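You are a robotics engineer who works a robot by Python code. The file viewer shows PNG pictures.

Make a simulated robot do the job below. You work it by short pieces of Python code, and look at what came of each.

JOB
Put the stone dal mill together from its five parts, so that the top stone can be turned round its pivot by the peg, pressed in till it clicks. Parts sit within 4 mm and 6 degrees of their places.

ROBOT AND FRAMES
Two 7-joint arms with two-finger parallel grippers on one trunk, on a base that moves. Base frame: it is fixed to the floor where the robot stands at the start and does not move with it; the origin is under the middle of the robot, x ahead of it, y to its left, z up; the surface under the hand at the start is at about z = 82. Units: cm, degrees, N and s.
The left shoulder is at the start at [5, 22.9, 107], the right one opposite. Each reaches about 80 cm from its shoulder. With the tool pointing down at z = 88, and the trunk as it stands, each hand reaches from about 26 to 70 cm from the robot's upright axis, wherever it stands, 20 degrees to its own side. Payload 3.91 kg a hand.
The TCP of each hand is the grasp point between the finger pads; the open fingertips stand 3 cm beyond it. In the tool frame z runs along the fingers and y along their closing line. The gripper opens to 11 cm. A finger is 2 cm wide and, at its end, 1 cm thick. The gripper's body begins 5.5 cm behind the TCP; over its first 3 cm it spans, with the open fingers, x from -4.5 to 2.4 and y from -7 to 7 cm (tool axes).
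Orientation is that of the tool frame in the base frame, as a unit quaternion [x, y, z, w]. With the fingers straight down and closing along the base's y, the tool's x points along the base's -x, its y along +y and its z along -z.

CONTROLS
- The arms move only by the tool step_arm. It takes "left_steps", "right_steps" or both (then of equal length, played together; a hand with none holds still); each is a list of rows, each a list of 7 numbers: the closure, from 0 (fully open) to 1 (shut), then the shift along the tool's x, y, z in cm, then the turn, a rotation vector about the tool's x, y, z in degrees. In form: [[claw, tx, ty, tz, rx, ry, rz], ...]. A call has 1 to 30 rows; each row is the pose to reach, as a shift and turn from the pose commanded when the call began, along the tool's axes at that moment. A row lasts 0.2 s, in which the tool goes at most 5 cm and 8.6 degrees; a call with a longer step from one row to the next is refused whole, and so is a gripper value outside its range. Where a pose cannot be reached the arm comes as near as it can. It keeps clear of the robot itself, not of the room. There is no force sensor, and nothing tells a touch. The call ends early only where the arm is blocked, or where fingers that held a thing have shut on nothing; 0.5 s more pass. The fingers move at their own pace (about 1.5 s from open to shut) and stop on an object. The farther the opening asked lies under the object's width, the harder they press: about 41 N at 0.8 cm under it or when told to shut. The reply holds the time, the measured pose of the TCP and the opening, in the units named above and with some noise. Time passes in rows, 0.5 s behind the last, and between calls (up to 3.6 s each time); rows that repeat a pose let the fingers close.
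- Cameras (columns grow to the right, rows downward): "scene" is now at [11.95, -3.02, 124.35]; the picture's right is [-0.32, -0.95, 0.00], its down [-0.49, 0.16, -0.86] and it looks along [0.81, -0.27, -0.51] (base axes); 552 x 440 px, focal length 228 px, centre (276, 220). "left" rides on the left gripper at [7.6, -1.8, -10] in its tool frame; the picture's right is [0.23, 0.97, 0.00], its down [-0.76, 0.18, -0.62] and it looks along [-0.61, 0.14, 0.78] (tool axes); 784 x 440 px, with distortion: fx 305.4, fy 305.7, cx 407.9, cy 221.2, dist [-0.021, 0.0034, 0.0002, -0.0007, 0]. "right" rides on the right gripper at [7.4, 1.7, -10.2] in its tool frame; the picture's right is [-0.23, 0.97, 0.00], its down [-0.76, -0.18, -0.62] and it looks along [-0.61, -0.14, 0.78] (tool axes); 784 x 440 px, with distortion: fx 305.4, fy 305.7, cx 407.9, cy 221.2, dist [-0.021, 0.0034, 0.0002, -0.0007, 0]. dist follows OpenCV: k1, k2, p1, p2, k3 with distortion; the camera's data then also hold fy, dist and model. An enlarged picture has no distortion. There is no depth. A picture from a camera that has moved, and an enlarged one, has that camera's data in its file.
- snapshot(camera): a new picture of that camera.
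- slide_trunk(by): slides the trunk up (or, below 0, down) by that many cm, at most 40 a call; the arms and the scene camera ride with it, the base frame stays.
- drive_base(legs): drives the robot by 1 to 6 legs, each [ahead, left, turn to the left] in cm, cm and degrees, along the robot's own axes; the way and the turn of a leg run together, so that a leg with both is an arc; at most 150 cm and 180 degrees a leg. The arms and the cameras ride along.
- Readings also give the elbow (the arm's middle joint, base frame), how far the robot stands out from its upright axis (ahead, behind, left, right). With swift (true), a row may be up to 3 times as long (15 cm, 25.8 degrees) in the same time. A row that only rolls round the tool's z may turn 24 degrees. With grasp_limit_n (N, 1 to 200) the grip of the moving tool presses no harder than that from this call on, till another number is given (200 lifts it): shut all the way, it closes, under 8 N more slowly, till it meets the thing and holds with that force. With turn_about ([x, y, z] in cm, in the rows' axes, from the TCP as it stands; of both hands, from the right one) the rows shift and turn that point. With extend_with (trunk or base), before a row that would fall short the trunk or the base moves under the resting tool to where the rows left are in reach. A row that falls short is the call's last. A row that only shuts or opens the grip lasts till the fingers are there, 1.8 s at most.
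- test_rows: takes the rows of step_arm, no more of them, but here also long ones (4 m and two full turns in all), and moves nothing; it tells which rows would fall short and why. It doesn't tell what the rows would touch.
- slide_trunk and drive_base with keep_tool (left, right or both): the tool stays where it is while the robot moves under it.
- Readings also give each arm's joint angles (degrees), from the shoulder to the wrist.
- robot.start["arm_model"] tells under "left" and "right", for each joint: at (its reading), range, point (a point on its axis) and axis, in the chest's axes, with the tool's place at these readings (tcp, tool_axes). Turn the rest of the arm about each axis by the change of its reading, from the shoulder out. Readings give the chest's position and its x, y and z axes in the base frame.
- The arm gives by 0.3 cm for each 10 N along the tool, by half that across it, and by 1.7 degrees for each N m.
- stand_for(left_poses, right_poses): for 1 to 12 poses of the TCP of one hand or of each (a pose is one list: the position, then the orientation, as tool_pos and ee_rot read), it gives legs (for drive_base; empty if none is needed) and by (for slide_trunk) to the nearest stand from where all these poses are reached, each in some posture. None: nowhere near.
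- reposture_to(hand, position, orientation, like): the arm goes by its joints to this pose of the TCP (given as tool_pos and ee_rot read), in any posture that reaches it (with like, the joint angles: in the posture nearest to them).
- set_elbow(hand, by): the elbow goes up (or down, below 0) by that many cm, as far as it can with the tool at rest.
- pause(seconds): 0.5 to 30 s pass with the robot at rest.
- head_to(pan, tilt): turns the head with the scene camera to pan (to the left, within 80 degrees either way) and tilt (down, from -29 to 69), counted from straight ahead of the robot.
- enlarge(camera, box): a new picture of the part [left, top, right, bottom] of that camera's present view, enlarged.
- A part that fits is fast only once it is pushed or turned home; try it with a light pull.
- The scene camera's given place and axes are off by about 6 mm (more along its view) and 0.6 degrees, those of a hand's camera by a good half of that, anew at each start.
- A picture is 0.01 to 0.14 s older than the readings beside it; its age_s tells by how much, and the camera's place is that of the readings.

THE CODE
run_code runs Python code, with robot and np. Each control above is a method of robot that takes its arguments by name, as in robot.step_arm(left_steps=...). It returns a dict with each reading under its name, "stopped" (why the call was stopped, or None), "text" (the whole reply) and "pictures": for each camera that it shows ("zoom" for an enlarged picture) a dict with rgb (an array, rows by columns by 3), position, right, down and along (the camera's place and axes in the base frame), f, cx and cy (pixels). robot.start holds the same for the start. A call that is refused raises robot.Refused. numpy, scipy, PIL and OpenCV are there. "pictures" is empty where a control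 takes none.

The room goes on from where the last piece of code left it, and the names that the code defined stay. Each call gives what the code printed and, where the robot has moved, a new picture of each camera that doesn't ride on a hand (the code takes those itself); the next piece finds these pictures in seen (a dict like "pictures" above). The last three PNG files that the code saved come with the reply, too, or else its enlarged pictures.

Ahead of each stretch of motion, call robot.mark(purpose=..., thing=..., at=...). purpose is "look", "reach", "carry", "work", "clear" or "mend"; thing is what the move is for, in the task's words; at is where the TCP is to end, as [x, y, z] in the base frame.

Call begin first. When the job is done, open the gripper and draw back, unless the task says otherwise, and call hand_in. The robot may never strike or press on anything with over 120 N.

Request:
begin()

```text
The code runs in /workdir/runs/start0.
t: 0.0
left_tool_pos: [51.36, 20.8, 107.87]
left_ee_rot: [-0.001, 1.0, 0.0, 0.001]
left_opening: 11.01
left_joint angles: [111.9, 35.1, -87.9, 76.4, -75.5, 108.3, -136.0]
left_elbow: [29.66, 39.23, 117.07]
right_tool_pos: [31.34, -47.51, 105.97]
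right_ee_rot: [0.0, 1.0, 0.0, 0.0]
right_opening: 11.02
right_joint angles: [101.5, -9.3, 66.9, 105.2, 71.5, 110.3, 78.4]
right_elbow: [35.18, -19.52, 114.04]
trunk travel left (down, up): [-29.0, 21.3]
robot x, y, heading: [-0.03, -0.2, -0.0]
stands out: [56.1, 29.5, 45.4, 54.5]
chest position: [-0.04, 0.01, 106.96]
chest axes: [[1.0, 0.0, 0.0], [0.0, 1.0, 0.0], [0.0, 0.0, 1.0]]
head pan, tilt: [-18.5, 30.8]
at 0 s; pictures: scene
```

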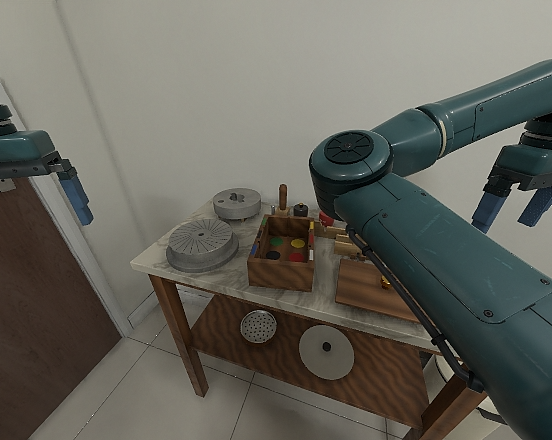

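```python
print(robot.start.keys())
print(robot.start['text'])
print({k:v for k,v in robot.start['pictures']['scene'].items() if k!='rgb'})
print(robot.start['arm_model'])
r=robot.enlarge(camera='scene',box=[140,160,300,290])
r=robot.enlarge(camera='scene',box=[240,160,400,290])
r=robot.enlarge(camera='scene',box=[200,170,330,250])
```

```text
dict_keys(['stopped', 'text', 't', 'left_tool_pos', 'left_ee_rot', 'left_opening', 'left_joint angles', 'left_elbow', 'right_tool_pos', 'right_ee_rot', 'right_opening', 'right_joint angles', 'right_elbow', 'trunk travel left (down, up)', 'robot x, y, heading', 'stands out', 'chest position', 'chest axes', 'head pan, tilt', 'pictures', 'arm_model'])
t: 0.0
left_tool_pos: [51.36, 20.8, 107.87]
left_ee_rot: [-0.001, 1.0, 0.0, 0.001]
left_opening: 11.01
left_joint angles: [111.9, 35.1, -87.9, 76.4, -75.5, 108.3, -136.0]
left_elbow: [29.66, 39.23, 117.07]
right_tool_pos: [31.34, -47.51, 105.97]
right_ee_rot: [0.0, 1.0, 0.0, 0.0]
right_opening: 11.02
right_joint angles: [101.5, -9.3, 66.9, 105.2, 71.5, 110.3, 78.4]
right_elbow: [35.18, -19.52, 114.04]
trunk travel left (down, up): [-29.0, 21.3]
robot x, y, heading: [-0.03, -0.2, -0.0]
stands out: [56.1, 29.5, 45.4, 54.5]
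chest position: [-0.04, 0.01, 106.96]
chest axes: [[1.0, 0.0, 0.0], [0.0, 1.0, 0.0], [0.0, 0.0, 1.0]]
head pan, tilt: [-18.5, 30.8]
{'position': array([ 11.95,  -3.02, 124.35]), 'right': array([-0.3172, -0.9484,  0.    ]), 'down': array([-0.4862,  0.1626, -0.8586]), 'along': array([ 0.8142, -0.2723, -0.5127]), 'f': 228.4, 'cx': 276.0, 'cy': 220.0, 'age_s': 0.03}
{'left': {'at': [111.9, 35.1, -87.87, 76.4, -75.52, 108.26, -135.97], 'range': [[-66.0, 170.0], [-23.0, 147.0], [-147.0, 147.0], [2.0, 144.0], [-164.0, 164.0], [-115.0, 115.0], [-172.0, 172.0]], 'point': [[5.0, 16.46, 0.0], [5.0, 22.9, 0.0], [12.06, 28.25, 2.84], [29.57, 39.09, 9.96], [37.36, 34.26, 13.45], [51.3, 20.81, 19.84], [51.3, 20.81, 14.34]], 'axis': [[0.0, -1.0, 0.0], [-0.373, 0.0, 0.9278], [-0.7591, -0.5751, -0.3052], [0.3926, -0.0305, -0.9192], [-0.6832, 0.6594, -0.3137], [0.6943, 0.7197, 0.0007], [-0.0008, -0.0002, 1.0]], 'slides': [False, False, False, False, False, False, False], 'tcp': [51.31, 20.81, 0.84], 'tool_axes': [[-1.0, -0.0011, -0.0008], [-0.0011, 1.0, 0.0002], [0.0008, 0.0002, -1.0]]}, 'right': {'at': [101.46, -9.26, 66.92, 105.16, 71.54, 110.31, 78.4], 'range': [[-66.0, 170.0], [-23.0, 147.0], [-147.0, 147.0], [2.0, 144.0], [-164.0, 164.0], [-115.0, 115.0], [-172.0, 172.0]], 'point': [[5.0, -16.46, 0.0], [5.0, -22.9, 0.0], [14.0, -21.4, 1.82], [35.12, -19.73, 6.91], [35.22, -28.71, 10.84], [31.38, -47.45, 17.94], [31.38, -47.45, 12.44]], 'axis': [[0.0, -1.0, 0.0], [0.1987, 0.0, -0.9801], [0.9673, 0.1609, 0.1961], [0.2446, -0.387, -0.889], [-0.1881, -0.9184, 0.348], [0.9797, -0.2004, 0.0006], [0.0004, -0.001, -1.0]], 'slides': [False, False, False, False, False, False, False], 'tcp': [31.39, -47.46, -1.06], 'tool_axes': [[-1.0, -0.0007, -0.0004], [-0.0007, 1.0, -0.001], [0.0004, -0.001,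 -1.0]]}}
at 0 s; pictures: 002_zoom.png, 003_zoom.png, 004_zoom.png
```

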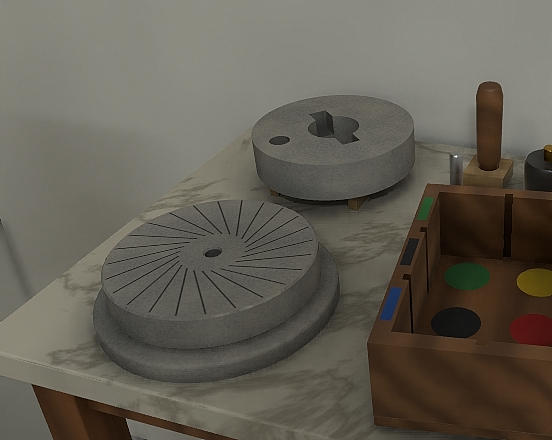

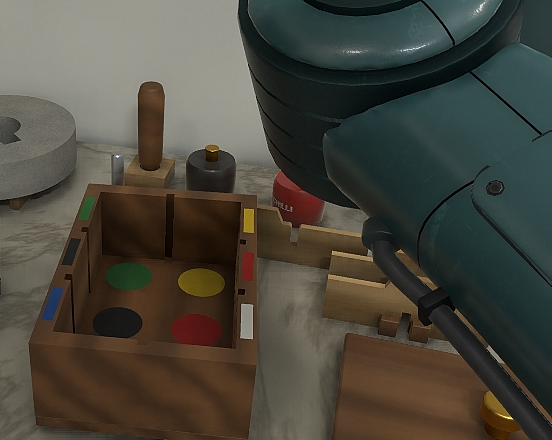

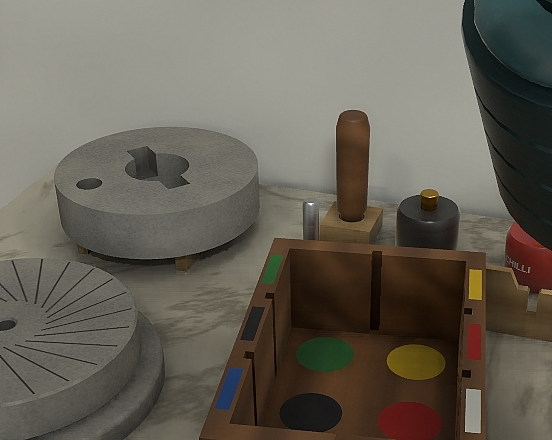

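```python
from PIL import Image
import os
def save(p,name):
    Image.fromarray(np.asarray(p['rgb']).astype(np.uint8)).save(name)
PICS={}
for c in ['left','right']:
    r=robot.snapshot(camera=c)
    p=r['pictures'][c]; PICS[c+'0']=p
    print({k:v for k,v in p.items() if k!='rgb'})
    save(p,c+'0.png')
r=robot.enlarge(camera='scene',box=[225,170,317,243])
save(r['pictures']['zoom'],'z.png')
print({k:v for k,v in r['pictures']['zoom'].items() if k!='rgb'})
```

```text
{'position': array([ 43.68,  18.98, 117.83]), 'right': array([-2.291e-01,  9.734e-01, -9.000e-04]), 'down': array([0.7606, 0.1797, 0.6238]), 'along': array([ 0.6074,  0.1423, -0.7816]), 'f': 305.4, 'cx': 407.9, 'cy': 221.2, 'fy': 305.7, 'dist': array([-0.021 ,  0.0034,  0.0002, -0.0007,  0.    ]), 'model': 'radial', 'age_s': 0.039}
{'position': array([ 23.95, -45.79, 116.17]), 'right': array([ 0.2254,  0.9743, -0.0017]), 'down': array([ 0.7613, -0.175 ,  0.6244]), 'along': array([ 0.608 , -0.142 , -0.7812]), 'f': 305.4, 'cx': 407.9, 'cy': 221.2, 'fy': 305.7, 'dist': array([-0.021 ,  0.0034,  0.0002, -0.0007,  0.    ]), 'model': 'radial', 'age_s': 0.032}
{'position': array([ 11.95,  -3.02, 124.35]), 'right': array([-0.3172, -0.9484,  0.    ]), 'down': array([-0.4862,  0.1626, -0.8586]), 'along': array([ 0.8142, -0.2723, -0.5127]), 'f': 1370.2, 'cx': 306.0, 'cy': 301.0, 'age_s': 0.03}
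at 0 s; pictures: left0.png, right0.png, z.png
```

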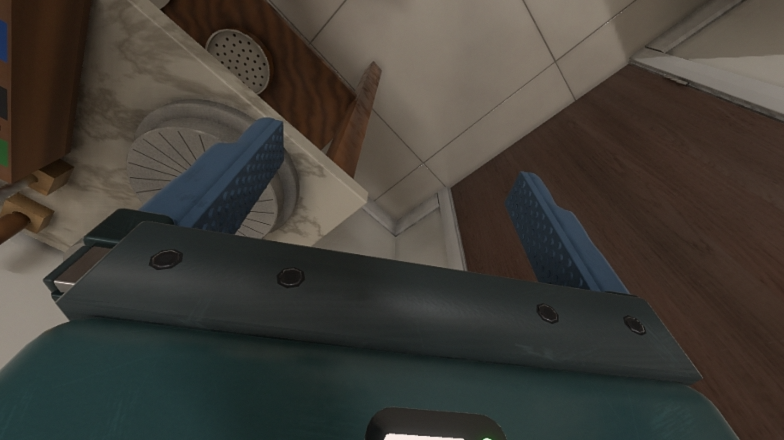

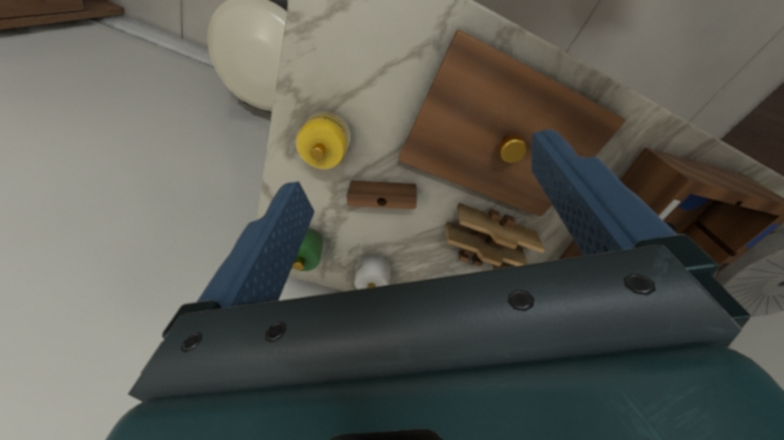

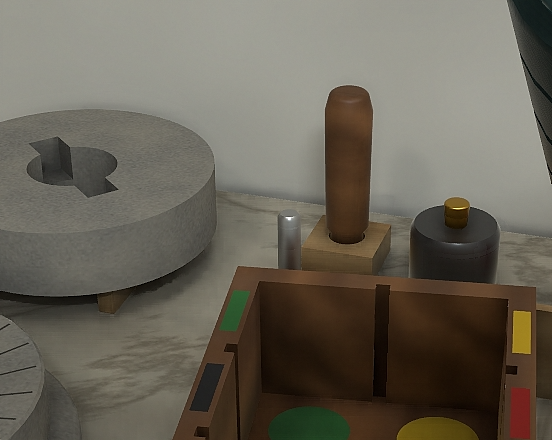

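```python
import cv2
from scipy.spatial.transform import Rotation as Rot
np.set_printoptions(precision=2,suppress=True,linewidth=160)
def ray(p,u,v):
    f=p['f']; fy=p.get('fy',f)
    if 'dist' in p and p['dist'] is not None and np.any(np.array(p['dist'])!=0):
        K=np.array([[f,0,p['cx']],[0,fy,p['cy']],[0,0,1]])
        x,y=cv2.undistortPoints(np.array([[[u,v]]],float),K,np.array(p['dist'],float))[0,0]
    else:
        x=(u-p['cx'])/f; y=(v-p['cy'])/fy
    d=np.array(p['along'])+x*np.array(p['right'])+y*np.array(p['down'])
    return np.array(p['position'],float), d/np.linalg.norm(d)
def onz(p,u,v,z):
    o,d=ray(p,u,v); return o+d*(z-o[2])/d[2]
def proj(p,P):
    P=np.atleast_2d(P)-np.array(p['position'])
    x=P@np.array(p['right']); y=P@np.array(p['down']); z=P@np.array(p['along'])
    x=x/z;y=y/z
    if 'dist' in p and p['dist'] is not None:
        k1,k2,p1,p2,k3=p['dist']; r2=x*x+y*y; s=1+k1*r2+k2*r2**2+k3*r2**3
        x,y=x*s+2*p1*x*y+p2*(r2+2*x*x), y*s+p1*(r2+2*y*y)+2*p2*x*y
    return np.c_[p['cx']+p['f']*x, p['cy']+p.get('fy',p['f'])*y].squeeze()
def tri(*obs):
    A=np.zeros((3,3));b=np.zeros(3);R=[]
    for p,u,v in obs:
        o,d=ray(p,u,v);M=np.eye(3)-np.outer(d,d);A+=M;b+=M@o;R.append((o,M))
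    X=np.linalg.solve(A,b)
    return X,[round(float(np.linalg.norm(M@(X-o))),2) for o,M in R]
def zoom(cam,box,name):
    r=robot.enlarge(camera=cam,box=box);p=r['pictures']['zoom'];PICS[name]=p;save(p,name+'.png');return p
PICS['scene0']=robot.start['pictures']['scene']
zoom('right',[300,140,480,241],'zr0')
zoom('left',[0,90,320,270],'zl0')
zoom('right',[540,100,784,340],'zr1')
for n in ['zr0','zl0','zr1']: print({k:v for k,v in PICS[n].items() if k!='rgb'},PICS[n]['rgb'].shape)
s=PICS['scene0']
for n,uv in dict(tabFL=(131,264),tabBL=(215,196),tabfr=(430,340),base=(202,255)).items(): print(n,onz(s,*uv,82))
print(tri((s,131,263),(PICS['left0'],367,194)))
```

```text
{'position': array([ 23.95, -45.79, 116.17]), 'right': array([ 0.23,  0.97, -0.  ]), 'down': array([ 0.76, -0.17,  0.62]), 'along': array([ 0.61, -0.14, -0.78]), 'f': 1325.7, 'cx': 469.7, 'cy': 355.3, 'age_s': 0.032} (443, 784, 3)
{'position': array([ 43.68,  18.98, 117.83]), 'right': array([-0.23,  0.97, -0.  ]), 'down': array([0.76, 0.18, 0.62]), 'along': array([ 0.61,  0.14, -0.78]), 'f': 723.9, 'cx': 992.6, 'cy': 322.3, 'age_s': 0.039} (443, 784, 3)
{'position': array([ 23.95, -45.79, 116.17]), 'right': array([ 0.23,  0.97, -0.  ]), 'down': array([ 0.76, -0.17,  0.62]), 'along': array([ 0.61, -0.14, -0.78]), 'f': 548.8, 'cx': 27.6, 'cy': 224.0, 'age_s': 0.032} (443, 784, 3)
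tabFL [69.53 19.53 82.  ]
tabBL [107.18  -6.64  82.  ]
tabfr [ 27.1  -39.33  82.  ]
base [67.33  0.92 82.  ]
(array([66.9 , 18.64, 84.06]), [0.24, 0.24])
at 0 s; pictures: zr0.png, zl0.png, zr1.png
```

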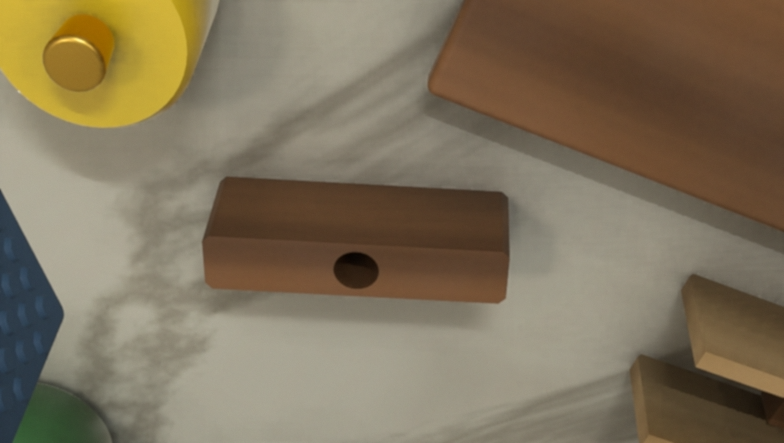

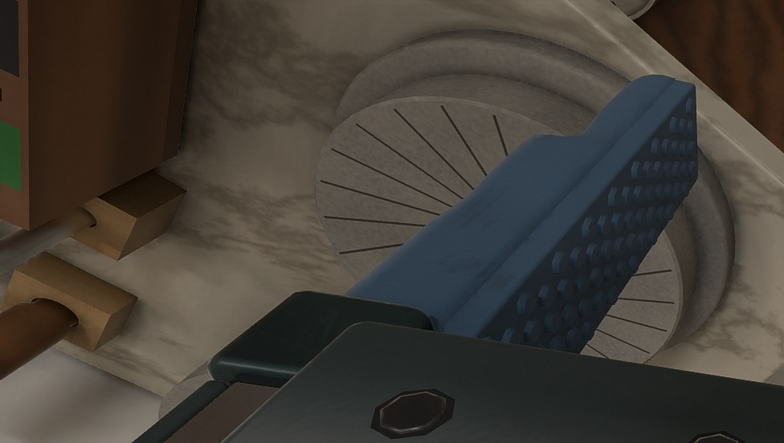

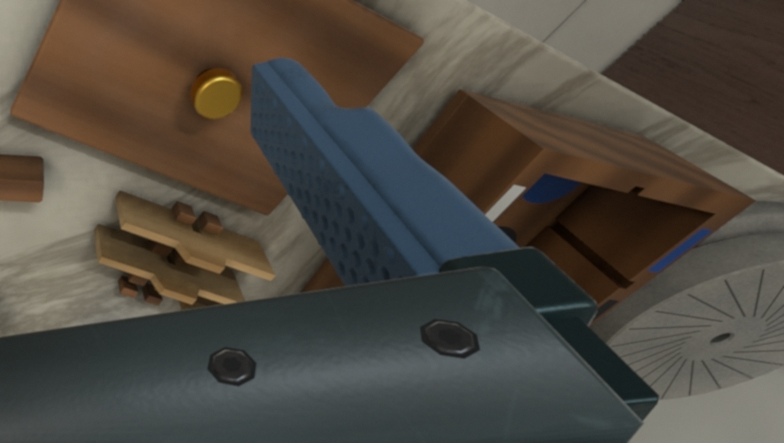

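```python
zoom('scene',[156,208,248,281],'zs_base')
zoom('scene',[200,170,292,243],'zs_top')
zoom('scene',[236,210,346,298],'zs_box')
```

```text
at 0 s; pictures: zs_base.png, zs_top.png, zs_box.png
```

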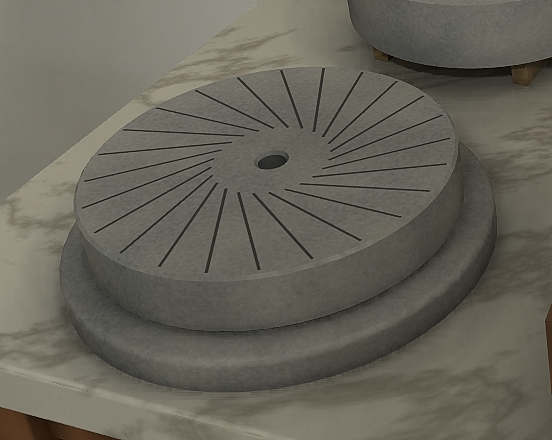

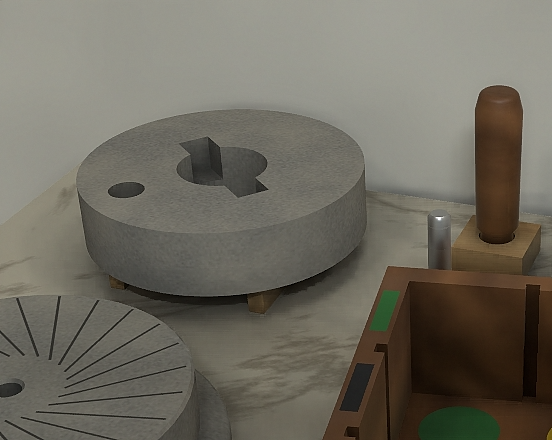

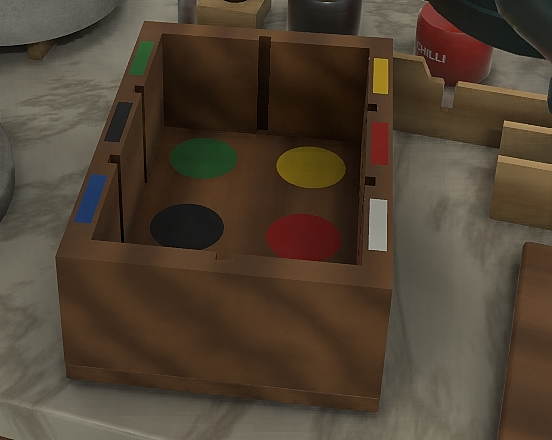

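```python
P=PICS
print('base hole',tri((P['zs_base'],272,160.5),(P['zr1'],722,338)))
print('box FR top',tri((P['zs_box'],392,288),(P['zr1'],545,147)))
print('box FL top',tri((P['zs_box'],57,256),(P['zr1'],752,201)))
print('box FR bot',tri((P['zs_box'],378,411),(P['zr1'],461,90)))
print('pegstand',tri((P['zs_top'],496,236),(P['zl0'],55,311)))
print('table corner',tri((s,131,262),(PICS['left0'],367,196)))
```

```text
base hole (array([69.63,  0.11, 87.6 ]), [0.14, 0.14])
box FR top (array([ 44.52, -22.47,  90.62]), [0.29, 0.29])
box FL top (array([51.43, -9.34, 90.33]), [0.27, 0.27])
box FR bot (array([ 44.58, -22.4 ,  83.22]), [0.44, 0.44])
pegstand (array([ 81.86, -28.96,  84.27]), [0.21, 0.21])
table corner (array([67.16, 18.67, 84.17]), [0.26, 0.26])
at 0 s; pictures: none, as the robot has not moved
```

```python
def ortho(p,z,xr,yr,sc=6):
    # image: up=+x, left=+y
    xs=np.arange(xr[1],xr[0],-1/sc); ys=np.arange(yr[1],yr[0],-1/sc)
    X,Y=np.meshgrid(xs,ys,indexing='ij')
    Pw=np.c_[X.ravel(),Y.ravel(),np.full(X.size,z)]
    uv=proj(p,Pw); dz=(Pw-p['position'])@p['along']
    rr=np.linalg.norm(Pw-p['position'],axis=1)
    uv[dz/rr<0.3]=-10
    im=cv2.remap(np.asarray(p['rgb']).astype(np.uint8),uv[:,0].reshape(X.shape).astype(np.float32),uv[:,1].reshape(X.shape).astype(np.float32),cv2.INTER_CUBIC)
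    return im
def grid(im,xr,yr,sc,step=10):
    im=im.copy()
    for x in np.arange(np.ceil(xr[0]/step)*step,xr[1],step):
        v=int(round((xr[1]-x)*sc)); cv2.line(im,(0,v),(im.shape[1],v),(255,255,0),1); cv2.putText(im,'%g'%x,(2,v-2),0,0.4,(255,0,0),1)
    for y in np.arange(np.ceil(yr[0]/step)*step,yr[1],step):
        u=int(round((yr[1]-y)*sc)); cv2.line(im,(u,0),(u,im.shape[0]),(255,255,0),1); cv2.putText(im,'%g'%y,(u+2,12),0,0.4,(255,0,0),1)
    return im
xr=(0,115);yr=(-90,35)
for n in ['scene0','left0','right0']:
    Image.fromarray(grid(ortho(P[n],82,xr,yr,6),xr,yr,6)).save('o_'+n+'.png')
```

```text
at 0 s; pictures: o_scene0.png, o_left0.png, o_right0.png
```

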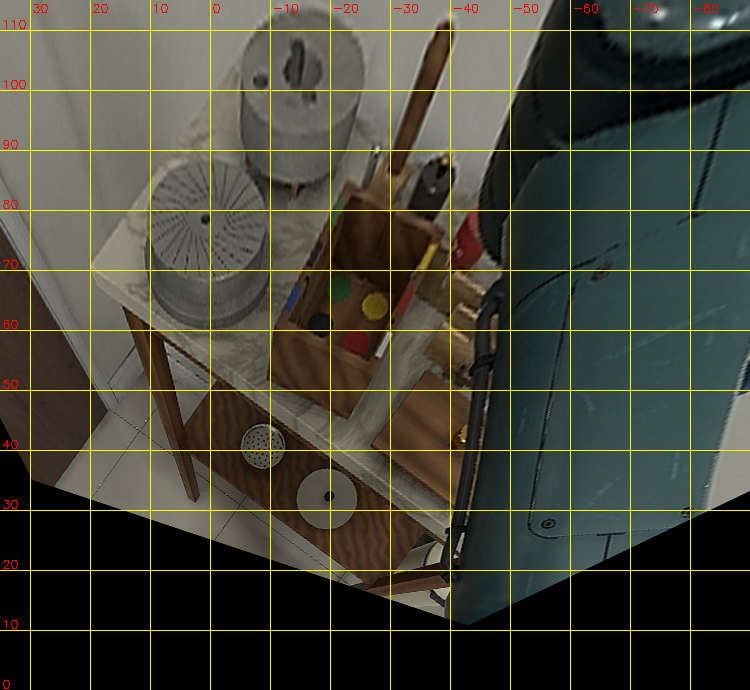

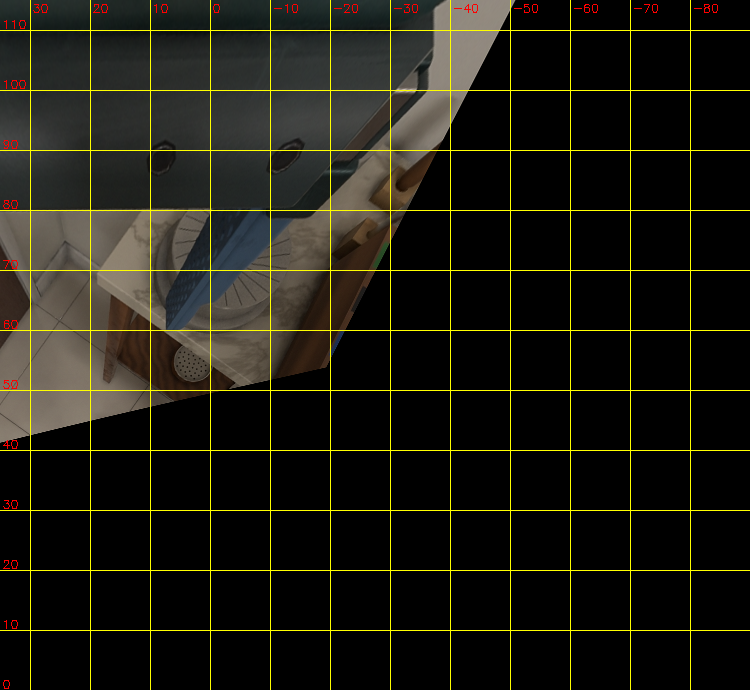

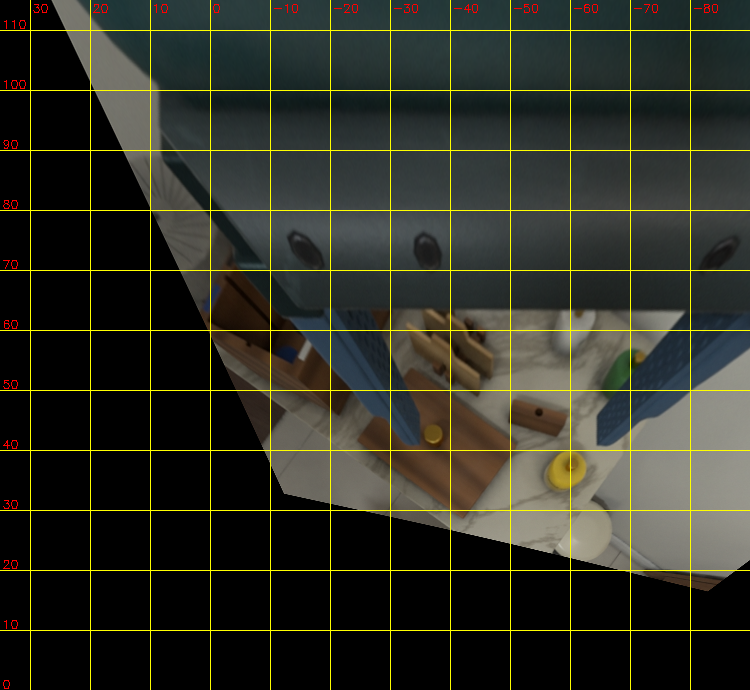

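```python
robot.mark(purpose='look',thing='floor between the base and the table',at=[31.3,-47.5,106])
r=robot.head_to(pan=-18.5,tilt=62)
print(r['text'])
P['scene1']=r['pictures']['scene']
xr=(-40,130);yr=(-90,90)
Image.fromarray(grid(ortho(P['scene1'],0,xr,yr,4),xr,yr,4)).save('o1.png')
```

```text
t: 1.4
left_tool_pos: [51.36, 20.8, 107.87]
left_ee_rot: [-0.001, 1.0, 0.0, 0.001]
left_opening: 11.01
left_joint angles: [111.9, 35.1, -87.9, 76.4, -75.5, 108.3, -136.0]
left_elbow: [29.66, 39.23, 117.07]
right_tool_pos: [31.34, -47.52, 105.97]
right_ee_rot: [0.0, 1.0, 0.0, 0.0]
right_opening: 11.02
right_joint angles: [101.5, -9.3, 66.9, 105.2, 71.5, 110.3, 78.4]
right_elbow: [35.18, -19.52, 114.04]
trunk travel left (down, up): [-29.0, 21.3]
robot x, y, heading: [-0.03, -0.2, -0.0]
stands out: [56.1, 29.5, 45.4, 54.5]
chest position: [-0.04, 0.01, 106.96]
chest axes: [[1.0, 0.0, 0.0], [0.0, 1.0, 0.0], [0.0, 0.0, 1.0]]
head pan, tilt: [-18.5, 62.0]
Traceback (most recent call last):
  File "code7", line 4, in <module>
    P['scene1']=r['pictures']['scene']
                ~~~~~~~~~~~~~^^^^^^^^^
KeyError: 'scene'
at 1 s; pictures: scene
```

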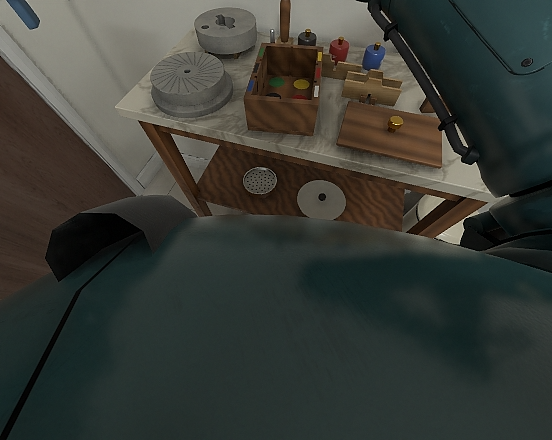

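```python
P['scene1']=seen['scene']
s1=P['scene1']
print({k:v for k,v in s1.items() if k!='rgb'})
a=onz(s1,115,107,82); b=onz(s1,490,194,82)
print(a,b,np.degrees(np.arctan2(*(a-b)[[1,0]]))-90)
TH=np.radians(-36)
U=np.array([np.cos(TH),np.sin(TH),0]);W=np.array([-np.sin(TH),np.cos(TH),0]);Z=np.array([0,0,1.])
def uw(X): X=np.array(X); return np.array([X@U,X@W,X[2]])
def xy(u,w,z): return u*U+w*W+z*Z
for n,(u,v,z) in dict(legFL=(201,396,0),doorpost=(123,336,0),doorlow=(20,425,0),skirt=(135,326,0),skirt2=(158,305,0),skirt3=(205,297,0),tabFL=(131,263,82)).items():
    print(n,uw(onz(s,u,v,z)))
l=P['left0'];rr=P['right0']
for n,(p,u,v,z) in dict(leg=(l,376,62,0),d1=(l,450,188,0),d2=(l,632,64,0),corner=(l,398,226,0),sk=(rr,105,22,0),sk2=(rr,208,62,0),tb=(P['zs_top'],370,192,82),tb2=(P['zs_top'],470,204,82)).items():
    print(n,uw(onz(p,u,v,z)))
for z in [15,20,25,30]:
    print(z,uw(onz(s,192,343,z)),uw(onz(s,420,427,z)))
for n,X in dict(base=[69.63,.11,87.6],peg=[81.86,-28.96,84.27]).items(): print(n,uw(X))
print('pin',tri((P['zs_top'],439,268),(P['zl0'],88,216)))
for z in [84,85,86]: print(z,uw(onz(P['zl0'],88,216,z)),uw(onz(P['zl0'],55,311,z)),uw(onz(P['zs_top'],496,236,z)))
for z in [88,89,90]: print(z,uw(onz(P['zs_top'],222,165,z)),uw(onz(P['zs_top'],439,214,z)))
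print(uw(onz(P['zr0'],356,270,84.5)))
```

```text
{'position': array([  9.29,  -2.13, 119.84]), 'right': array([-0.32, -0.95,  0.  ]), 'down': array([-0.84,  0.28, -0.47]), 'along': array([ 0.45, -0.15, -0.88]), 'f': 228.4, 'cx': 276.0, 'cy': 220.0, 'age_s': 0.018}
[72.34 20.04 82.  ] [ 20.41 -50.93  82.  ] -36.18982053948201
legFL [47.79 52.51  0.  ]
doorpost [ 59.8 111.9   0. ]
doorlow [ 15.58 119.77   0.  ]
skirt [ 66.87 110.41   0.  ]
skirt2 [ 83.37 108.22  -0.  ]
skirt3 [98.32 82.52  0.  ]
tabFL [45.09 57.   82.  ]
leg [47.59 50.95  0.  ]
d1 [ 58.55 110.08   0.  ]
d2 [-20.92 110.09   0.  ]
corner [ 91.41 111.3    0.  ]
sk [  94.05 -109.87    0.  ]
sk2 [ 93.9  -78.33   0.  ]
tb [91.38 36.07 82.  ]
tb2 [91.7  28.89 82.  ]
15 [61.33 63.57 15.  ] [ 59.33 -36.32  15.  ]
20 [59.05 60.87 20.  ] [ 57.14 -34.45  20.  ]
25 [56.77 58.17 25.  ] [ 54.95 -32.58  25.  ]
30 [54.48 55.47 30.  ] [ 52.76 -30.71  30.  ]
base [56.27 41.02 87.6 ]
peg [83.25 24.69 84.27]
pin (array([ 72.98, -22.1 ,  86.79]), [1.3, 1.3])
84 [73.82 24.32 84.  ] [83.3  24.65 84.  ] [84.17 24.91 84.  ]
85 [72.35 24.82 85.  ] [81.56 25.13 85.  ] [82.37 24.4  85.  ]
86 [70.88 25.31 86.  ] [79.81 25.62 86.  ] [80.57 23.9  86.  ]
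88 [80.82 41.69 88.  ] [78.57 26.79 88.  ]
89 [78.91 40.67 89.  ] [76.72 26.18 89.  ]
90 [77.   39.65 90.  ] [74.87 25.57 90.  ]
[ 67.99 -17.42  84.5 ]
at 1 s; pictures: none, as the robot has not moved
```

```python
AM=robot.start['arm_model']
def fk(h,q):
    m=AM[h]; Rm=np.eye(3); t=np.zeros(3); pts=[]
    for i in range(7):
        ax=np.array(m['axis'][i]);ax/=np.linalg.norm(ax);p=np.array(m['point'][i])
        pts.append(Rm@p+t)
        Ri=Rot.from_rotvec(ax*np.radians(q[i]-m['at'][i])).as_matrix()
        t=Rm@(p-Ri@p)+t; Rm=Rm@Ri
    return Rm@np.array(m['tcp'])+t, Rm@np.array(m['tool_axes']).T, np.array(pts)
from scipy.optimize import least_squares
def ik(h,p,Rt,q0):
    m=AM[h];rg=np.array(m['range'])
    def f(q):
        a,b,_=fk(h,q); return np.r_[a-p,20*Rot.from_matrix(b@Rt.T).as_rotvec(),0.002*(q-q0)]
    r=least_squares(f,np.clip(q0,rg[:,0]+1.1,rg[:,1]-1.1),bounds=(rg[:,0]+1,rg[:,1]-1))
    return r.x,np.linalg.norm(r.fun[:6])
R0=np.diag([-1.,1,-1])
def Rz(a): return Rot.from_euler('z',a,degrees=True).as_matrix()
def Ry(a): return Rot.from_euler('y',a,degrees=True).as_matrix()
def Rx(a): return Rot.from_euler('x',a,degrees=True).as_matrix()
def ori(yaw,lean=0,roll=0):
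    # yaw in base frame; lean>0: fingers point forward along yaw; roll about tool z
    return Rz(yaw)@Ry(-lean)@R0@Rz(roll)
def pose(p,R): return list(map(float,p))+list(map(float,Rot.from_matrix(R).as_quat()))
for lean in [0,20,35]:
    L=[pose(xy(82,25,z),ori(-55,lean)) for z in (92,102)]+[pose(xy(56,41,z),ori(-36,0)) for z in (90,102)]+[pose(xy(72,41,88),ori(-36))]
    Rr=[pose(xy(68,-17,85.5),ori(-20)),pose(xy(56,41,96),ori(0,0))]
    r=robot.stand_for(left_poses=L,right_poses=Rr); print(lean,r['text'] if r else r)
for h in ['left','right']:
    pts=np.array(AM[h]['point']);print(np.linalg.norm(np.diff(pts,axis=0),axis=1),np.linalg.norm(pts[3]-pts[1]),np.linalg.norm(pts[5]-pts[3]))
```

```text
0 legs: None
by: None
20 legs: None
by: None
35 legs: [[22.5, 7.5, 0.0], [0.0, 0.0, -30.0]]
by: 10.0
[ 6.44  9.3  21.79  9.81 20.4   5.5 ] 31.064490982470648 30.06602235081987
[ 6.44  9.3  21.79  9.8  20.4   5.5 ] 31.064632622968517 30.067372682028605
at 1 s; pictures: scene
```

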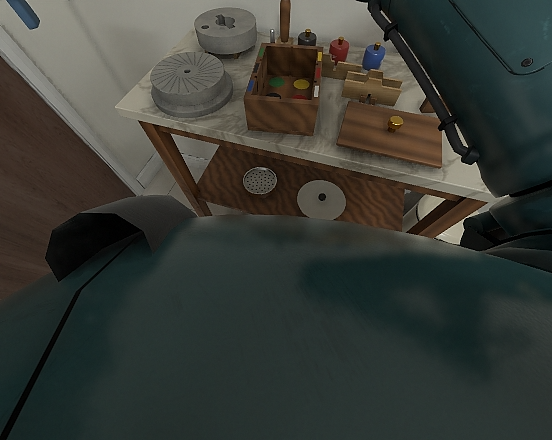

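```python
for u_ in [74,78,82,86,90,100]:
    L=[pose(xy(u_,25,92),ori(-36,0))]
    r=robot.stand_for(left_poses=L); 
    lg=r['legs']
    print(u_,lg,r['by'], uw([lg[0][0],lg[0][1],0]) if lg else None)
for u_ in [74,78,82,86,90,100]:
    r=robot.stand_for(left_poses=[pose(xy(u_,35,92),ori(-36,0))],right_poses=[pose(xy(u_,-10,92),ori(-36,0))]); 
    lg=r['legs']
    print(u_,lg,r['by'], uw([lg[0][0],lg[0][1],0]) if lg else None)
```

```text
74 [[15.0, 0.0, 0.0], [0.0, 0.0, -60.0]] 0.0 [12.14  8.82  0.  ]
78 [[15.0, -7.5, 0.0], [0.0, 0.0, -60.0]] 0.0 [16.54  2.75  0.  ]
82 [[15.0, 0.0, 0.0], [0.0, 0.0, -90.0]] 0.0 [12.14  8.82  0.  ]
86 [[15.0, -7.5, 0.0], [0.0, 0.0, -90.0]] 0.0 [16.54  2.75  0.  ]
90 [[15.0, -7.5, 0.0], [0.0, 0.0, -90.0]] 0.0 [16.54  2.75  0.  ]
100 None None None
74 [[15.0, -7.5, 0.0], [0.0, 0.0, -30.0]] 0.0 [16.54  2.75  0.  ]
78 None None None
82 None None None
86 None None None
90 None None None
100 None None None
at 1 s; pictures: scene
```

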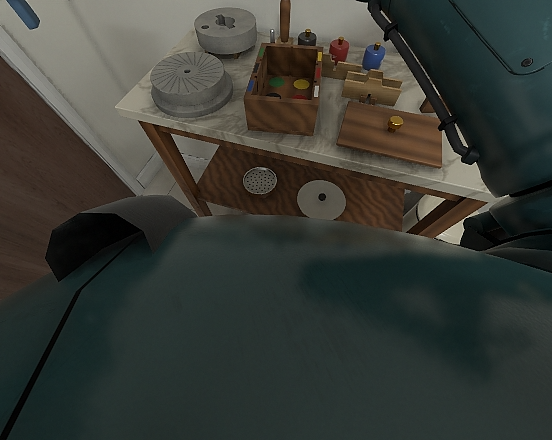

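```python
def circfit(p,pts,z):
    X=np.array([onz(p,u,v,z)[:2] for u,v in pts])
    A=np.c_[2*X,np.ones(len(X))];b=(X**2).sum(1);c=np.linalg.lstsq(A,b,rcond=None)[0]
    r=np.sqrt(c[2]+c[0]**2+c[1]**2); return np.r_[c[:2],z],r,np.std(np.linalg.norm(X-c[:2],axis=1))
tp=[(77,180),(100,146),(160,118),(245,109),(320,124),(358,150),(364,170),(330,203),(260,227),(180,233),(110,219),(85,203)]
for z in [88,89,90]:
    c,r_,e=circfit(P['zs_top'],tp,z);print('top',uw(c),r_,e)
    c,r_,e=circfit(P['zs_top'],[(177,169),(190,182),(215,186),(255,176),(267,162),(255,151),(230,147)],z);print(' eye',uw(c),r_,e)
    c,r_,e=circfit(P['zs_top'],[(108,191),(126,182),(145,188),(126,198)],z);print(' peg hole',uw(c),r_,e)
    print(' notch',[uw(onz(P['zs_top'],u,v,z)) for u,v in [(178,143),(208,137),(268,190),(238,197)]])
bp=[(75,200),(95,155),(150,108),(230,76),(320,67),(400,82),(445,112),(457,145),(435,195),(370,245),(280,273),(190,279),(110,259),(83,230)]
for z in [87,87.6,88]:
    c,r_,e=circfit(P['zs_base'],bp,z);print('base',uw(c),r_,e)
    c,r_,e=circfit(P['zs_base'],[(255,164),(272,151),(289,158),(272,170)],z);print(' hole',uw(c),r_,e)
for z in [84,84.5,85,85.5]:
    q=[onz(P['zr0'],u,v,z) for u,v in [(203,238),(509,252),(505,303),(206,287)]]
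    print(z,q,np.linalg.norm(q[0]-q[1]),np.linalg.norm(q[1]-q[2]))
q=[onz(P['zr0'],u,v,82) for u,v in [(220,177),(508,192)]];print(q,np.linalg.norm(q[0]-q[1]))
zoom('right',[318,160,448,233],'zr_b')
zoom('scene',[180,0,272,73],'zs1_top')
zoom('scene',[380,50,472,123],'zs1_b')
```

```text
top [80.67 41.73 88.  ] 8.819524771017393 0.1435745049687978
 eye [80.73 41.67 88.  ] 2.782283304639885 0.0519594521432958
 peg hole [75.93 45.61 88.  ] 1.0954868690559807 0.008699517733676216
 notch [array([82.98, 45.84, 88.  ]), array([84.41, 44.43, 88.  ]), array([78.47, 37.53, 88.  ]), array([77.07, 38.83, 88.  ])]
top [78.77 40.71 89.  ] 8.576896854346629 0.13962472491463762
 eye [78.82 40.65 89.  ] 2.7057418107020723 0.05053003117649155
 peg hole [74.16 44.48 89.  ] 1.0653496787098935 0.008460191248569539
 notch [array([81.01, 44.7 , 89.  ]), array([82.4 , 43.33, 89.  ]), array([76.62, 36.62, 89.  ]), array([75.27, 37.89, 89.  ])]
top [76.86 39.69 90.  ] 8.33426893767492 0.1356749448604771
 eye [76.91 39.63 90.  ] 2.6292003167623843 0.049100610209698844
 peg hole [72.39 43.35 90.  ] 1.0352124883640603 0.008220864763458837
 notch [array([79.04, 43.57, 90.  ]), array([80.39, 42.23, 90.  ]), array([74.78, 35.71, 90.  ]), array([73.46, 36.95, 90.  ])]
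base [56.75 41.47 87.  ] 8.836081349776334 0.10591635498886394
 hole [56.81 41.46 87.  ] 0.8122841619902782 0.023225001995456754
base [56.02 40.87 87.6 ] 8.694136267852198 0.10421488743884608
 hole [56.08 40.87 87.6 ] 0.7992354204326628 0.022851909593922214
base [55.53 40.48 88.  ] 8.599506213236179 0.1030805757388294
 hole [55.59 40.47 88.  ] 0.7905362593912394 0.022603181326231844
84 [array([ 43.01, -58.2 ,  84.  ]), array([ 45.48, -49.65,  84.  ]), array([ 47.26, -50.15,  84.  ]), array([ 44.68, -58.72,  84.  ])] 8.902860405240231 1.8528323703578535
84.5 [array([ 42.71, -58.01,  84.5 ]), array([ 45.14, -49.59,  84.5 ]), array([ 46.9 , -50.08,  84.5 ]), array([ 44.36, -58.52,  84.5 ])] 8.764488313147586 1.8240348513905245
85 [array([ 42.41, -57.81,  85.  ]), array([ 44.81, -49.53,  85.  ]), array([ 46.54, -50.01,  85.  ]), array([ 44.04, -58.32,  85.  ])] 8.626116221054957 1.7952373324231903
85.5 [array([ 42.12, -57.62,  85.5 ]), array([ 44.47, -49.47,  85.5 ]), array([ 46.17, -49.94,  85.5 ]), array([ 43.71, -58.12,  85.5 ])] 8.487744128962321 1.7664398134558632
[array([ 42.25, -57.72,  82.  ]), array([ 44.68, -49.46,  82.  ])] 8.607633440952423
at 1 s; pictures: zr_b.png, zs1_top.png, zs1_b.png
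```

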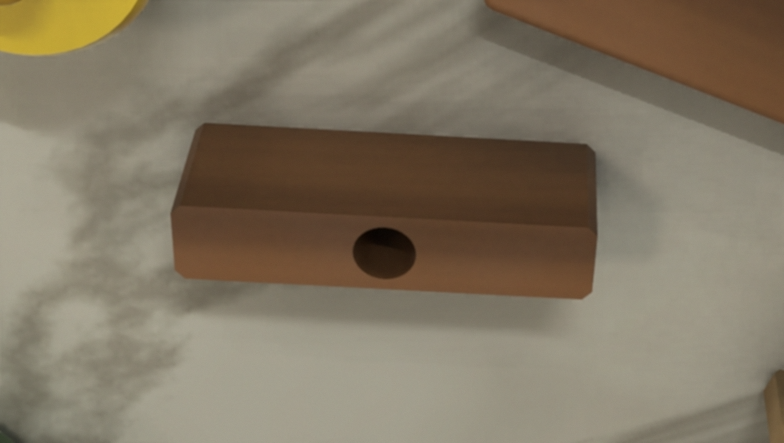

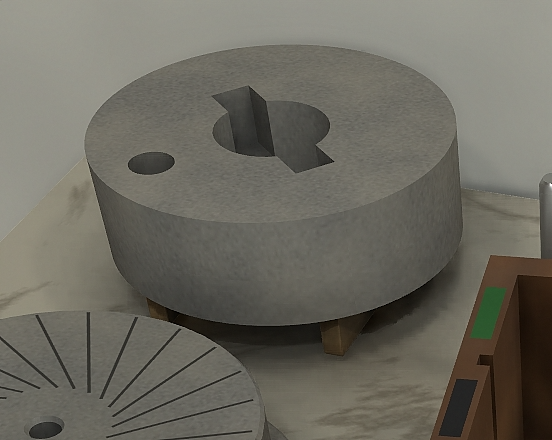

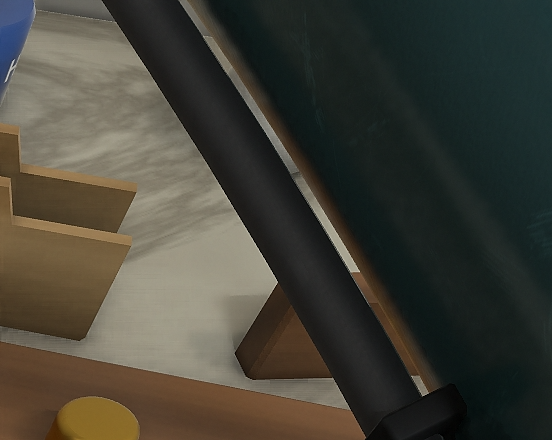

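```python
def to_chest(st,p,R):
    u0,w0,hd,zc=st; Rb=Rz(hd); return Rb.T@(p-xy(u0,w0,zc)),Rb.T@R
def chk(st,h,p,R,q0=None):
    pc,Rc=to_chest(st,p,R)
    q,e=ik(h,pc,Rc,np.array(AM[h]['at']) if q0 is None else q0)
    return q,e
for st in [(15,22,-33,115),(15,30,-40,115),(15,35,-42,115),(15,38,-48,115),(15,42,-55,115)]:
    print(st)
    for n,h,p,R in [('pin','left',xy(72,25,91),ori(-60)),('peg0','left',xy(83,25,94),ori(-60,0)),('peg15','left',xy(83,25,94),ori(-60,15)),('peg30','left',xy(83,25,94),ori(-60,30)),
                    ('stone','left',xy(74.5,44,88),ori(15)),('millL','left',xy(56,41,95),ori(-60)),('millL30','left',xy(58,46,104),ori(-60,30)),('bridge','right',xy(68,-17.4,85.5),ori(73.8)),('millR','right',xy(56,41,96),ori(73.8))]:
        q,e=chk(st,h,p,R);print('  ',n,np.round(q),round(e,2))
```

```text
(15, 22, -33, 115)
   pin [  88.    0.  -97.   49.  -87.   83. -158.] 0.0
   peg0 [  89.  -11.  -94.   21.  -90.   78. -171.] 5.03
   peg15 [  88.   -8.  -95.   26.  -90.   69. -171.] 1.71
   peg30 [  88.    2.  -96.   44.  -96.   55. -162.] 0.0
   stone [  85.   22.  -98.   53.  -88.   80. -100.] 0.0
   millL [  93.   45.  -96.  112.  -89.   86. -140.] 0.0
   millL30 [  99.   67.  -89.  126.  -98.   70. -146.] 0.0
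   bridge [ 74. -14.  86.  75. 105.  86.  13.] 0.0
   millR [ 87. -22. 146.   3.  65. 101.  95.] 19.9
(15, 30, -40, 115)
   pin [  87.   -2.  -97.   46.  -87.   83. -152.] 0.0
   peg0 [  88.  -14.  -93.   14.  -90.   79. -171.] 4.6
   peg15 [  88.  -13.  -94.   15.  -90.   70. -171.] 1.08
   peg30 [  88.    2.  -98.   45.  -99.   56. -152.] 0.0
   stone [ 85.  25. -98.  63. -89.  79. -88.] 0.0
   millL [  93.   41.  -95.  115.  -89.   86. -127.] 0.0
   millL30 [ 100.   63.  -88.  132. -103.   75. -128.] 0.0
   bridge [ 77.  -5.  88.  54. 101.  84.  17.] 0.0
   millR [ 87. -22. 146.   3.  62. 105.  89.] 19.57
(15, 35, -42, 115)
   pin [  87.  -10.  -97.   35.  -86.   84. -153.] 0.0
   peg0 [  88.  -18.  -92.    9.  -90.   77. -171.] 5.52
   peg15 [  87.  -18.  -94.    8.  -89.   68. -171.] 2.01
   peg30 [  88.   -6.  -99.   35.  -97.   56. -153.] 0.0
   stone [ 85.  22. -98.  62. -89.  80. -83.] 0.0
   millL [  93.   35.  -95.  112.  -89.   86. -121.] 0.0
   millL30 [  99.   55.  -87.  132. -106.   79. -119.] 0.0
   bridge [79.  6. 89. 37. 98. 82. 21.] 0.0
   millR [ 87. -22. 146.   3.  58. 107.  87.] 18.15
(15, 38, -48, 115)
   pin [  87.   -4.  -97.   40.  -87.   84. -148.] 0.0
   peg0 [  88.  -15.  -93.    8.  -89.   78. -170.] 4.81
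   peg15 [  88.  -15.  -96.    8.  -88.   70. -169.] 1.31
   peg30 [  89.    1.  -99.   41. -100.   57. -146.] 0.0
   stone [ 86.  28. -98.  68. -90.  79. -77.] 0.0
   millL [  93.   37.  -95.  115.  -89.   86. -115.] 0.0
   millL30 [  99.   57.  -87.  135. -107.   82. -112.] 0.0
   bridge [80. 15. 89.  8. 95. 78. 35.] 1.13
   millR [ 87. -22. 146.   3.  60. 107.  81.] 19.04
(15, 42, -55, 115)
   pin [  87.    0.  -97.   42.  -87.   83. -143.] 0.0
   peg0 [  88.  -11.  -92.    8.  -89.   80. -167.] 4.28
   peg15 [  88.  -12.  -97.    8.  -88.   71. -165.] 0.79
   peg30 [  89.    6. -100.   45. -103.   58. -139.] 0.0
   stone [ 86.  34. -98.  74. -90.  79. -70.] 0.0
   millL [  93.   39.  -95.  116.  -89.   86. -108.] 0.0
   millL30 [ 100.   57.  -88.  138. -107.   86. -104.] 0.0
   bridge [80. 10. 86.  8. 98. 72. 33.] 4.49
   millR [ 87. -22. 146.   3.  61. 107.  74.] 19.66
at 1 s; pictures: none, as the robot has not moved
```

```python
def zat(p,u,v,XY):
    o,d=ray(p,u,v); t=((np.array(XY)[:2]-o[:2])@d[:2])/(d[:2]@d[:2]); X=o+t*d; return X[2],np.linalg.norm(X[:2]-np.array(XY)[:2])
p=P['zs1_top']
A=onz(p,249,86,89);print('notch bottom',zat(p,258,148,A))
A=onz(p,240,223,89);print('stone bottom',zat(p,256,325,A))
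c,r_,e=circfit(p,[(85,143),(110,96),(190,58),(290,44),(390,59),(445,92),(455,118),(420,170),(330,212),(240,223),(140,207),(98,178)],89);print(uw(c),r_,e)
ST=dict(robot.start)
CMD={}
def meas(h,r=None):
    r=r or ST
    return np.array(r[h+'_tool_pos'],float),Rot.from_quat(r[h+'_ee_rot']).as_matrix()
for h in ['left','right']: CMD[h]=list(meas(h))+[0.0]
def row(h,p,R,c):
    p0,R0_,_=CMD[h]
    return [float(np.clip(c,0,1))]+list(map(float,R0_.T@(p-p0)))+list(map(float,np.degrees(Rot.from_matrix(R0_.T@R).as_rotvec())))
Lr=[row('left',np.array([45,45,107.]),ori(10),0)]*4
for yaw in [73.8,30,0]:
    Rr=[row('right',np.array([44.3,-53.8,88.]),ori(73.8),0),row('right',np.array([42,-45,100.]),ori(73.8),0),row('right',np.array([48,-15,98.]),ori((73.8+yaw)/2),0),row('right',np.array([40,14,92.]),ori(yaw),0)]
    r=robot.test_rows(left_steps=Lr,right_steps=Rr);print(r['text'])
for yaw in [110,73.8,30,0]:
    print(yaw,chk((15,30,-40,115),'right',xy(56,41,96),ori(yaw-40),np.array([90,10,-90,60,-90,85,-90.])))
zoom('left',[120,100,380,246],'zl_f1')
zoom('left',[440,160,700,306],'zl_f2')
```

```text
notch bottom (np.float64(86.52557205221346), np.float64(0.06599037461985997))
stone bottom (np.float64(84.93252191442112), np.float64(0.12751053992680828))
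[81.27 41.87 89.  ] 8.816828613135922 0.16034092064149555
right hand would fall short: row 3, 4 (row 3: the arm would meet the robot's body; short by 14.8 cm and 0.0 degrees; another posture of the arm reaches the last pose; with extend_with the robot looks for a place from which the rows are in reach)
right hand would fall short: row 3, 4 (row 3: the arm would meet the robot's body; short by 15.2 cm and 10.0 degrees; another posture of the arm reaches the last pose; with extend_with the robot looks for a place from which the rows are in reach)
right hand would fall short: row 3, 4 (row 3: the arm would meet the robot's body; short by 15.3 cm and 19.0 degrees; another posture of the arm reaches the last pose; with extend_with the robot looks for a place from which the rows are in reach)
110 (array([ 108.54,   -8.05, -108.62,   96.61,  -90.  ,   65.27, -171.  ]), np.float64(8.167738863403322))
73.8 (array([  90.71,   -9.44,  -90.8 ,   75.05,  -89.09,   89.29, -169.32]), np.float64(0.0011979773507652476))
30 (array([  90.82,   -9.44,  -90.93,   75.06,  -88.94,   89.17, -125.52]), np.float64(0.0004977736942810221))
0 (array([ 90.92,  -9.44, -91.05,  75.06, -88.81,  89.07, -95.52]), np.float64(0.00012480056875594157))
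at 1 s; pictures: scene, zl_f1.png, zl_f2.png
```

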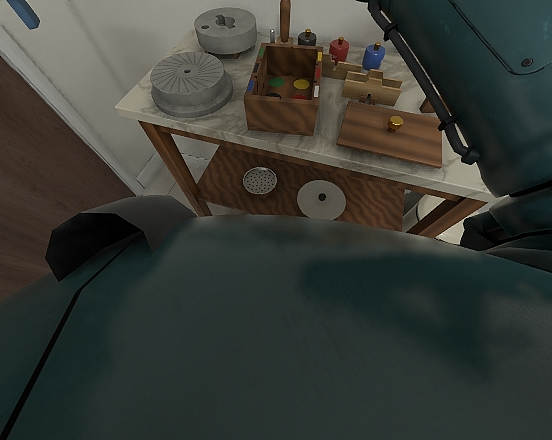

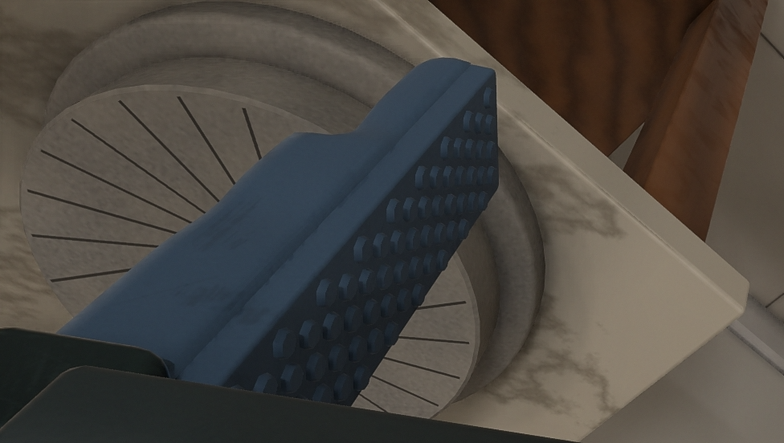

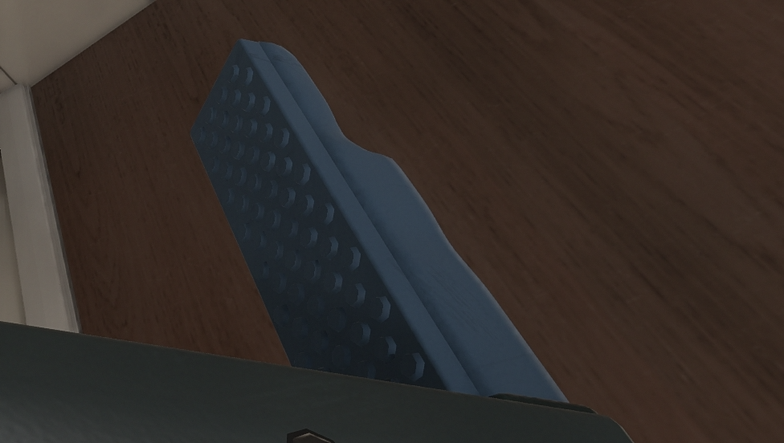

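```python
def intool(p,u,v,tp,tR,axis,val):
    o,d=ray(p,u,v);o=tR.T@(o-tp);d=tR.T@d;return o+d*(val-o[axis])/d[axis]
tp_,tR_=meas('left')
for uv in [(494,68),(430,60),(355,133),(297,133),(200,215),(62,328),(215,385)]: print(uv,intool(P['zl_f1'],*uv,tp_,tR_,0,1.0))
print(intool(P['zl_f1'],498,188,tp_,tR_,0,-1.0))
for uv in [(240,39),(290,50),(347,140),(392,158),(450,245),(567,400),(447,388)]: print(uv,intool(P['zl_f2'],*uv,tp_,tR_,0,1.0))
print(intool(P['zl_f2'],191,135,tp_,tR_,0,-1.0))
zoom('right',[180,160,420,295],'zr_f1')
zoom('right',[480,110,720,245],'zr_f2')
```

```text
(494, 68) [ 1.   -6.57  4.74]
(430, 60) [ 1.   -7.5   4.52]
(355, 133) [ 1.   -7.47  1.73]
(297, 133) [ 1.   -8.08  1.42]
(200, 215) [ 1.   -8.08 -0.82]
(62, 328) [ 1.   -8.12 -3.02]
(215, 385) [ 1.   -6.55 -3.44]
[-1.   -6.42  4.35]
(240, 39) [1.   6.14 4.88]
(290, 50) [1.   7.16 4.87]
(347, 140) [1.   7.1  1.95]
(392, 158) [1.   7.79 1.67]
(450, 245) [ 1.    7.72 -0.43]
(567, 400) [ 1.    7.85 -3.15]
(447, 388) [ 1.    6.17 -3.28]
[-1.    5.95  4.48]
at 1 s; pictures: zr_f1.png, zr_f2.png
```

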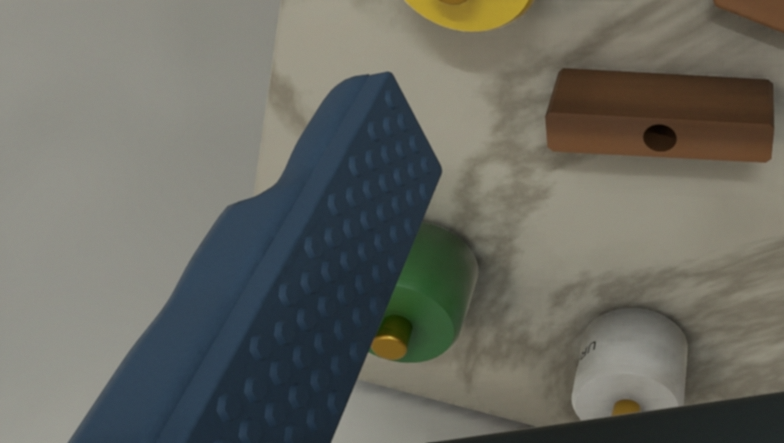

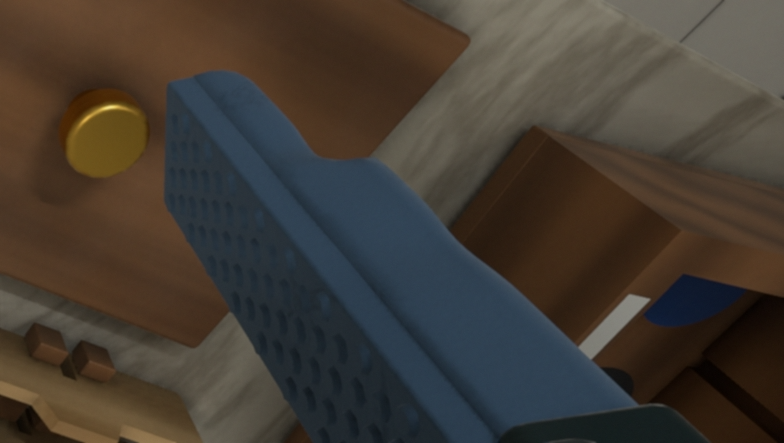

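```python
tp_,tR_=meas('left')
print([intool(P['zl_f1'],*uv,tp_,tR_,2,3.0) for uv in [(495,68),(498,188)]],[intool(P['zl_f2'],*uv,tp_,tR_,2,3.0) for uv in [(240,39),(191,135)]])
print(tR_.T@(P['zl_f1']['position']-tp_))
tp_,tR_=meas('right')
print([intool(P['zr_f1'],*uv,tp_,tR_,2,3.0) for uv in [(390,71),(442,170)]],[intool(P['zr_f2'],*uv,tp_,tR_,2,3.0) for uv in [(167,84),(165,202)]])
print(tR_.T@(P['zr_f1']['position']-tp_))
# screws on the gripper body
for n,uvs,h in [('left0',[(166,259),(291,277),(547.5,313.5),(636,325)],'left'),('right0',[(191,342),(276,331),(521,300),(640,284)],'right')]:
    tp_,tR_=meas(h)
    print([intool(P[n],*uv,tp_,tR_,0,2.4) for uv in uvs])
```

```text
[array([ 1.79, -5.99,  3.  ]), array([-0.18, -5.99,  3.  ])] [array([1.84, 5.14, 3.  ]), array([-0.11,  5.16,  3.  ])]
[ 7.66 -1.81 -9.98]
[array([ 0.86, -5.46,  3.  ]), array([-1.1 , -5.46,  3.  ])] [array([0.8 , 5.92, 3.  ]), array([-1.14,  5.94,  3.  ])]
[  7.39   1.71 -10.2 ]
[array([ 2.4 , -5.48, -5.78]), array([ 2.4 , -3.07, -5.75]), array([ 2.4 ,  2.82, -5.71]), array([ 2.4 ,  5.3 , -5.67])]
[array([ 2.4 , -4.34, -6.67]), array([ 2.4 , -2.27, -6.67]), array([ 2.4 ,  2.7 , -6.72]), array([ 2.4 ,  4.76, -6.74])]
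at 1 s; pictures: none, as the robot has not moved
```

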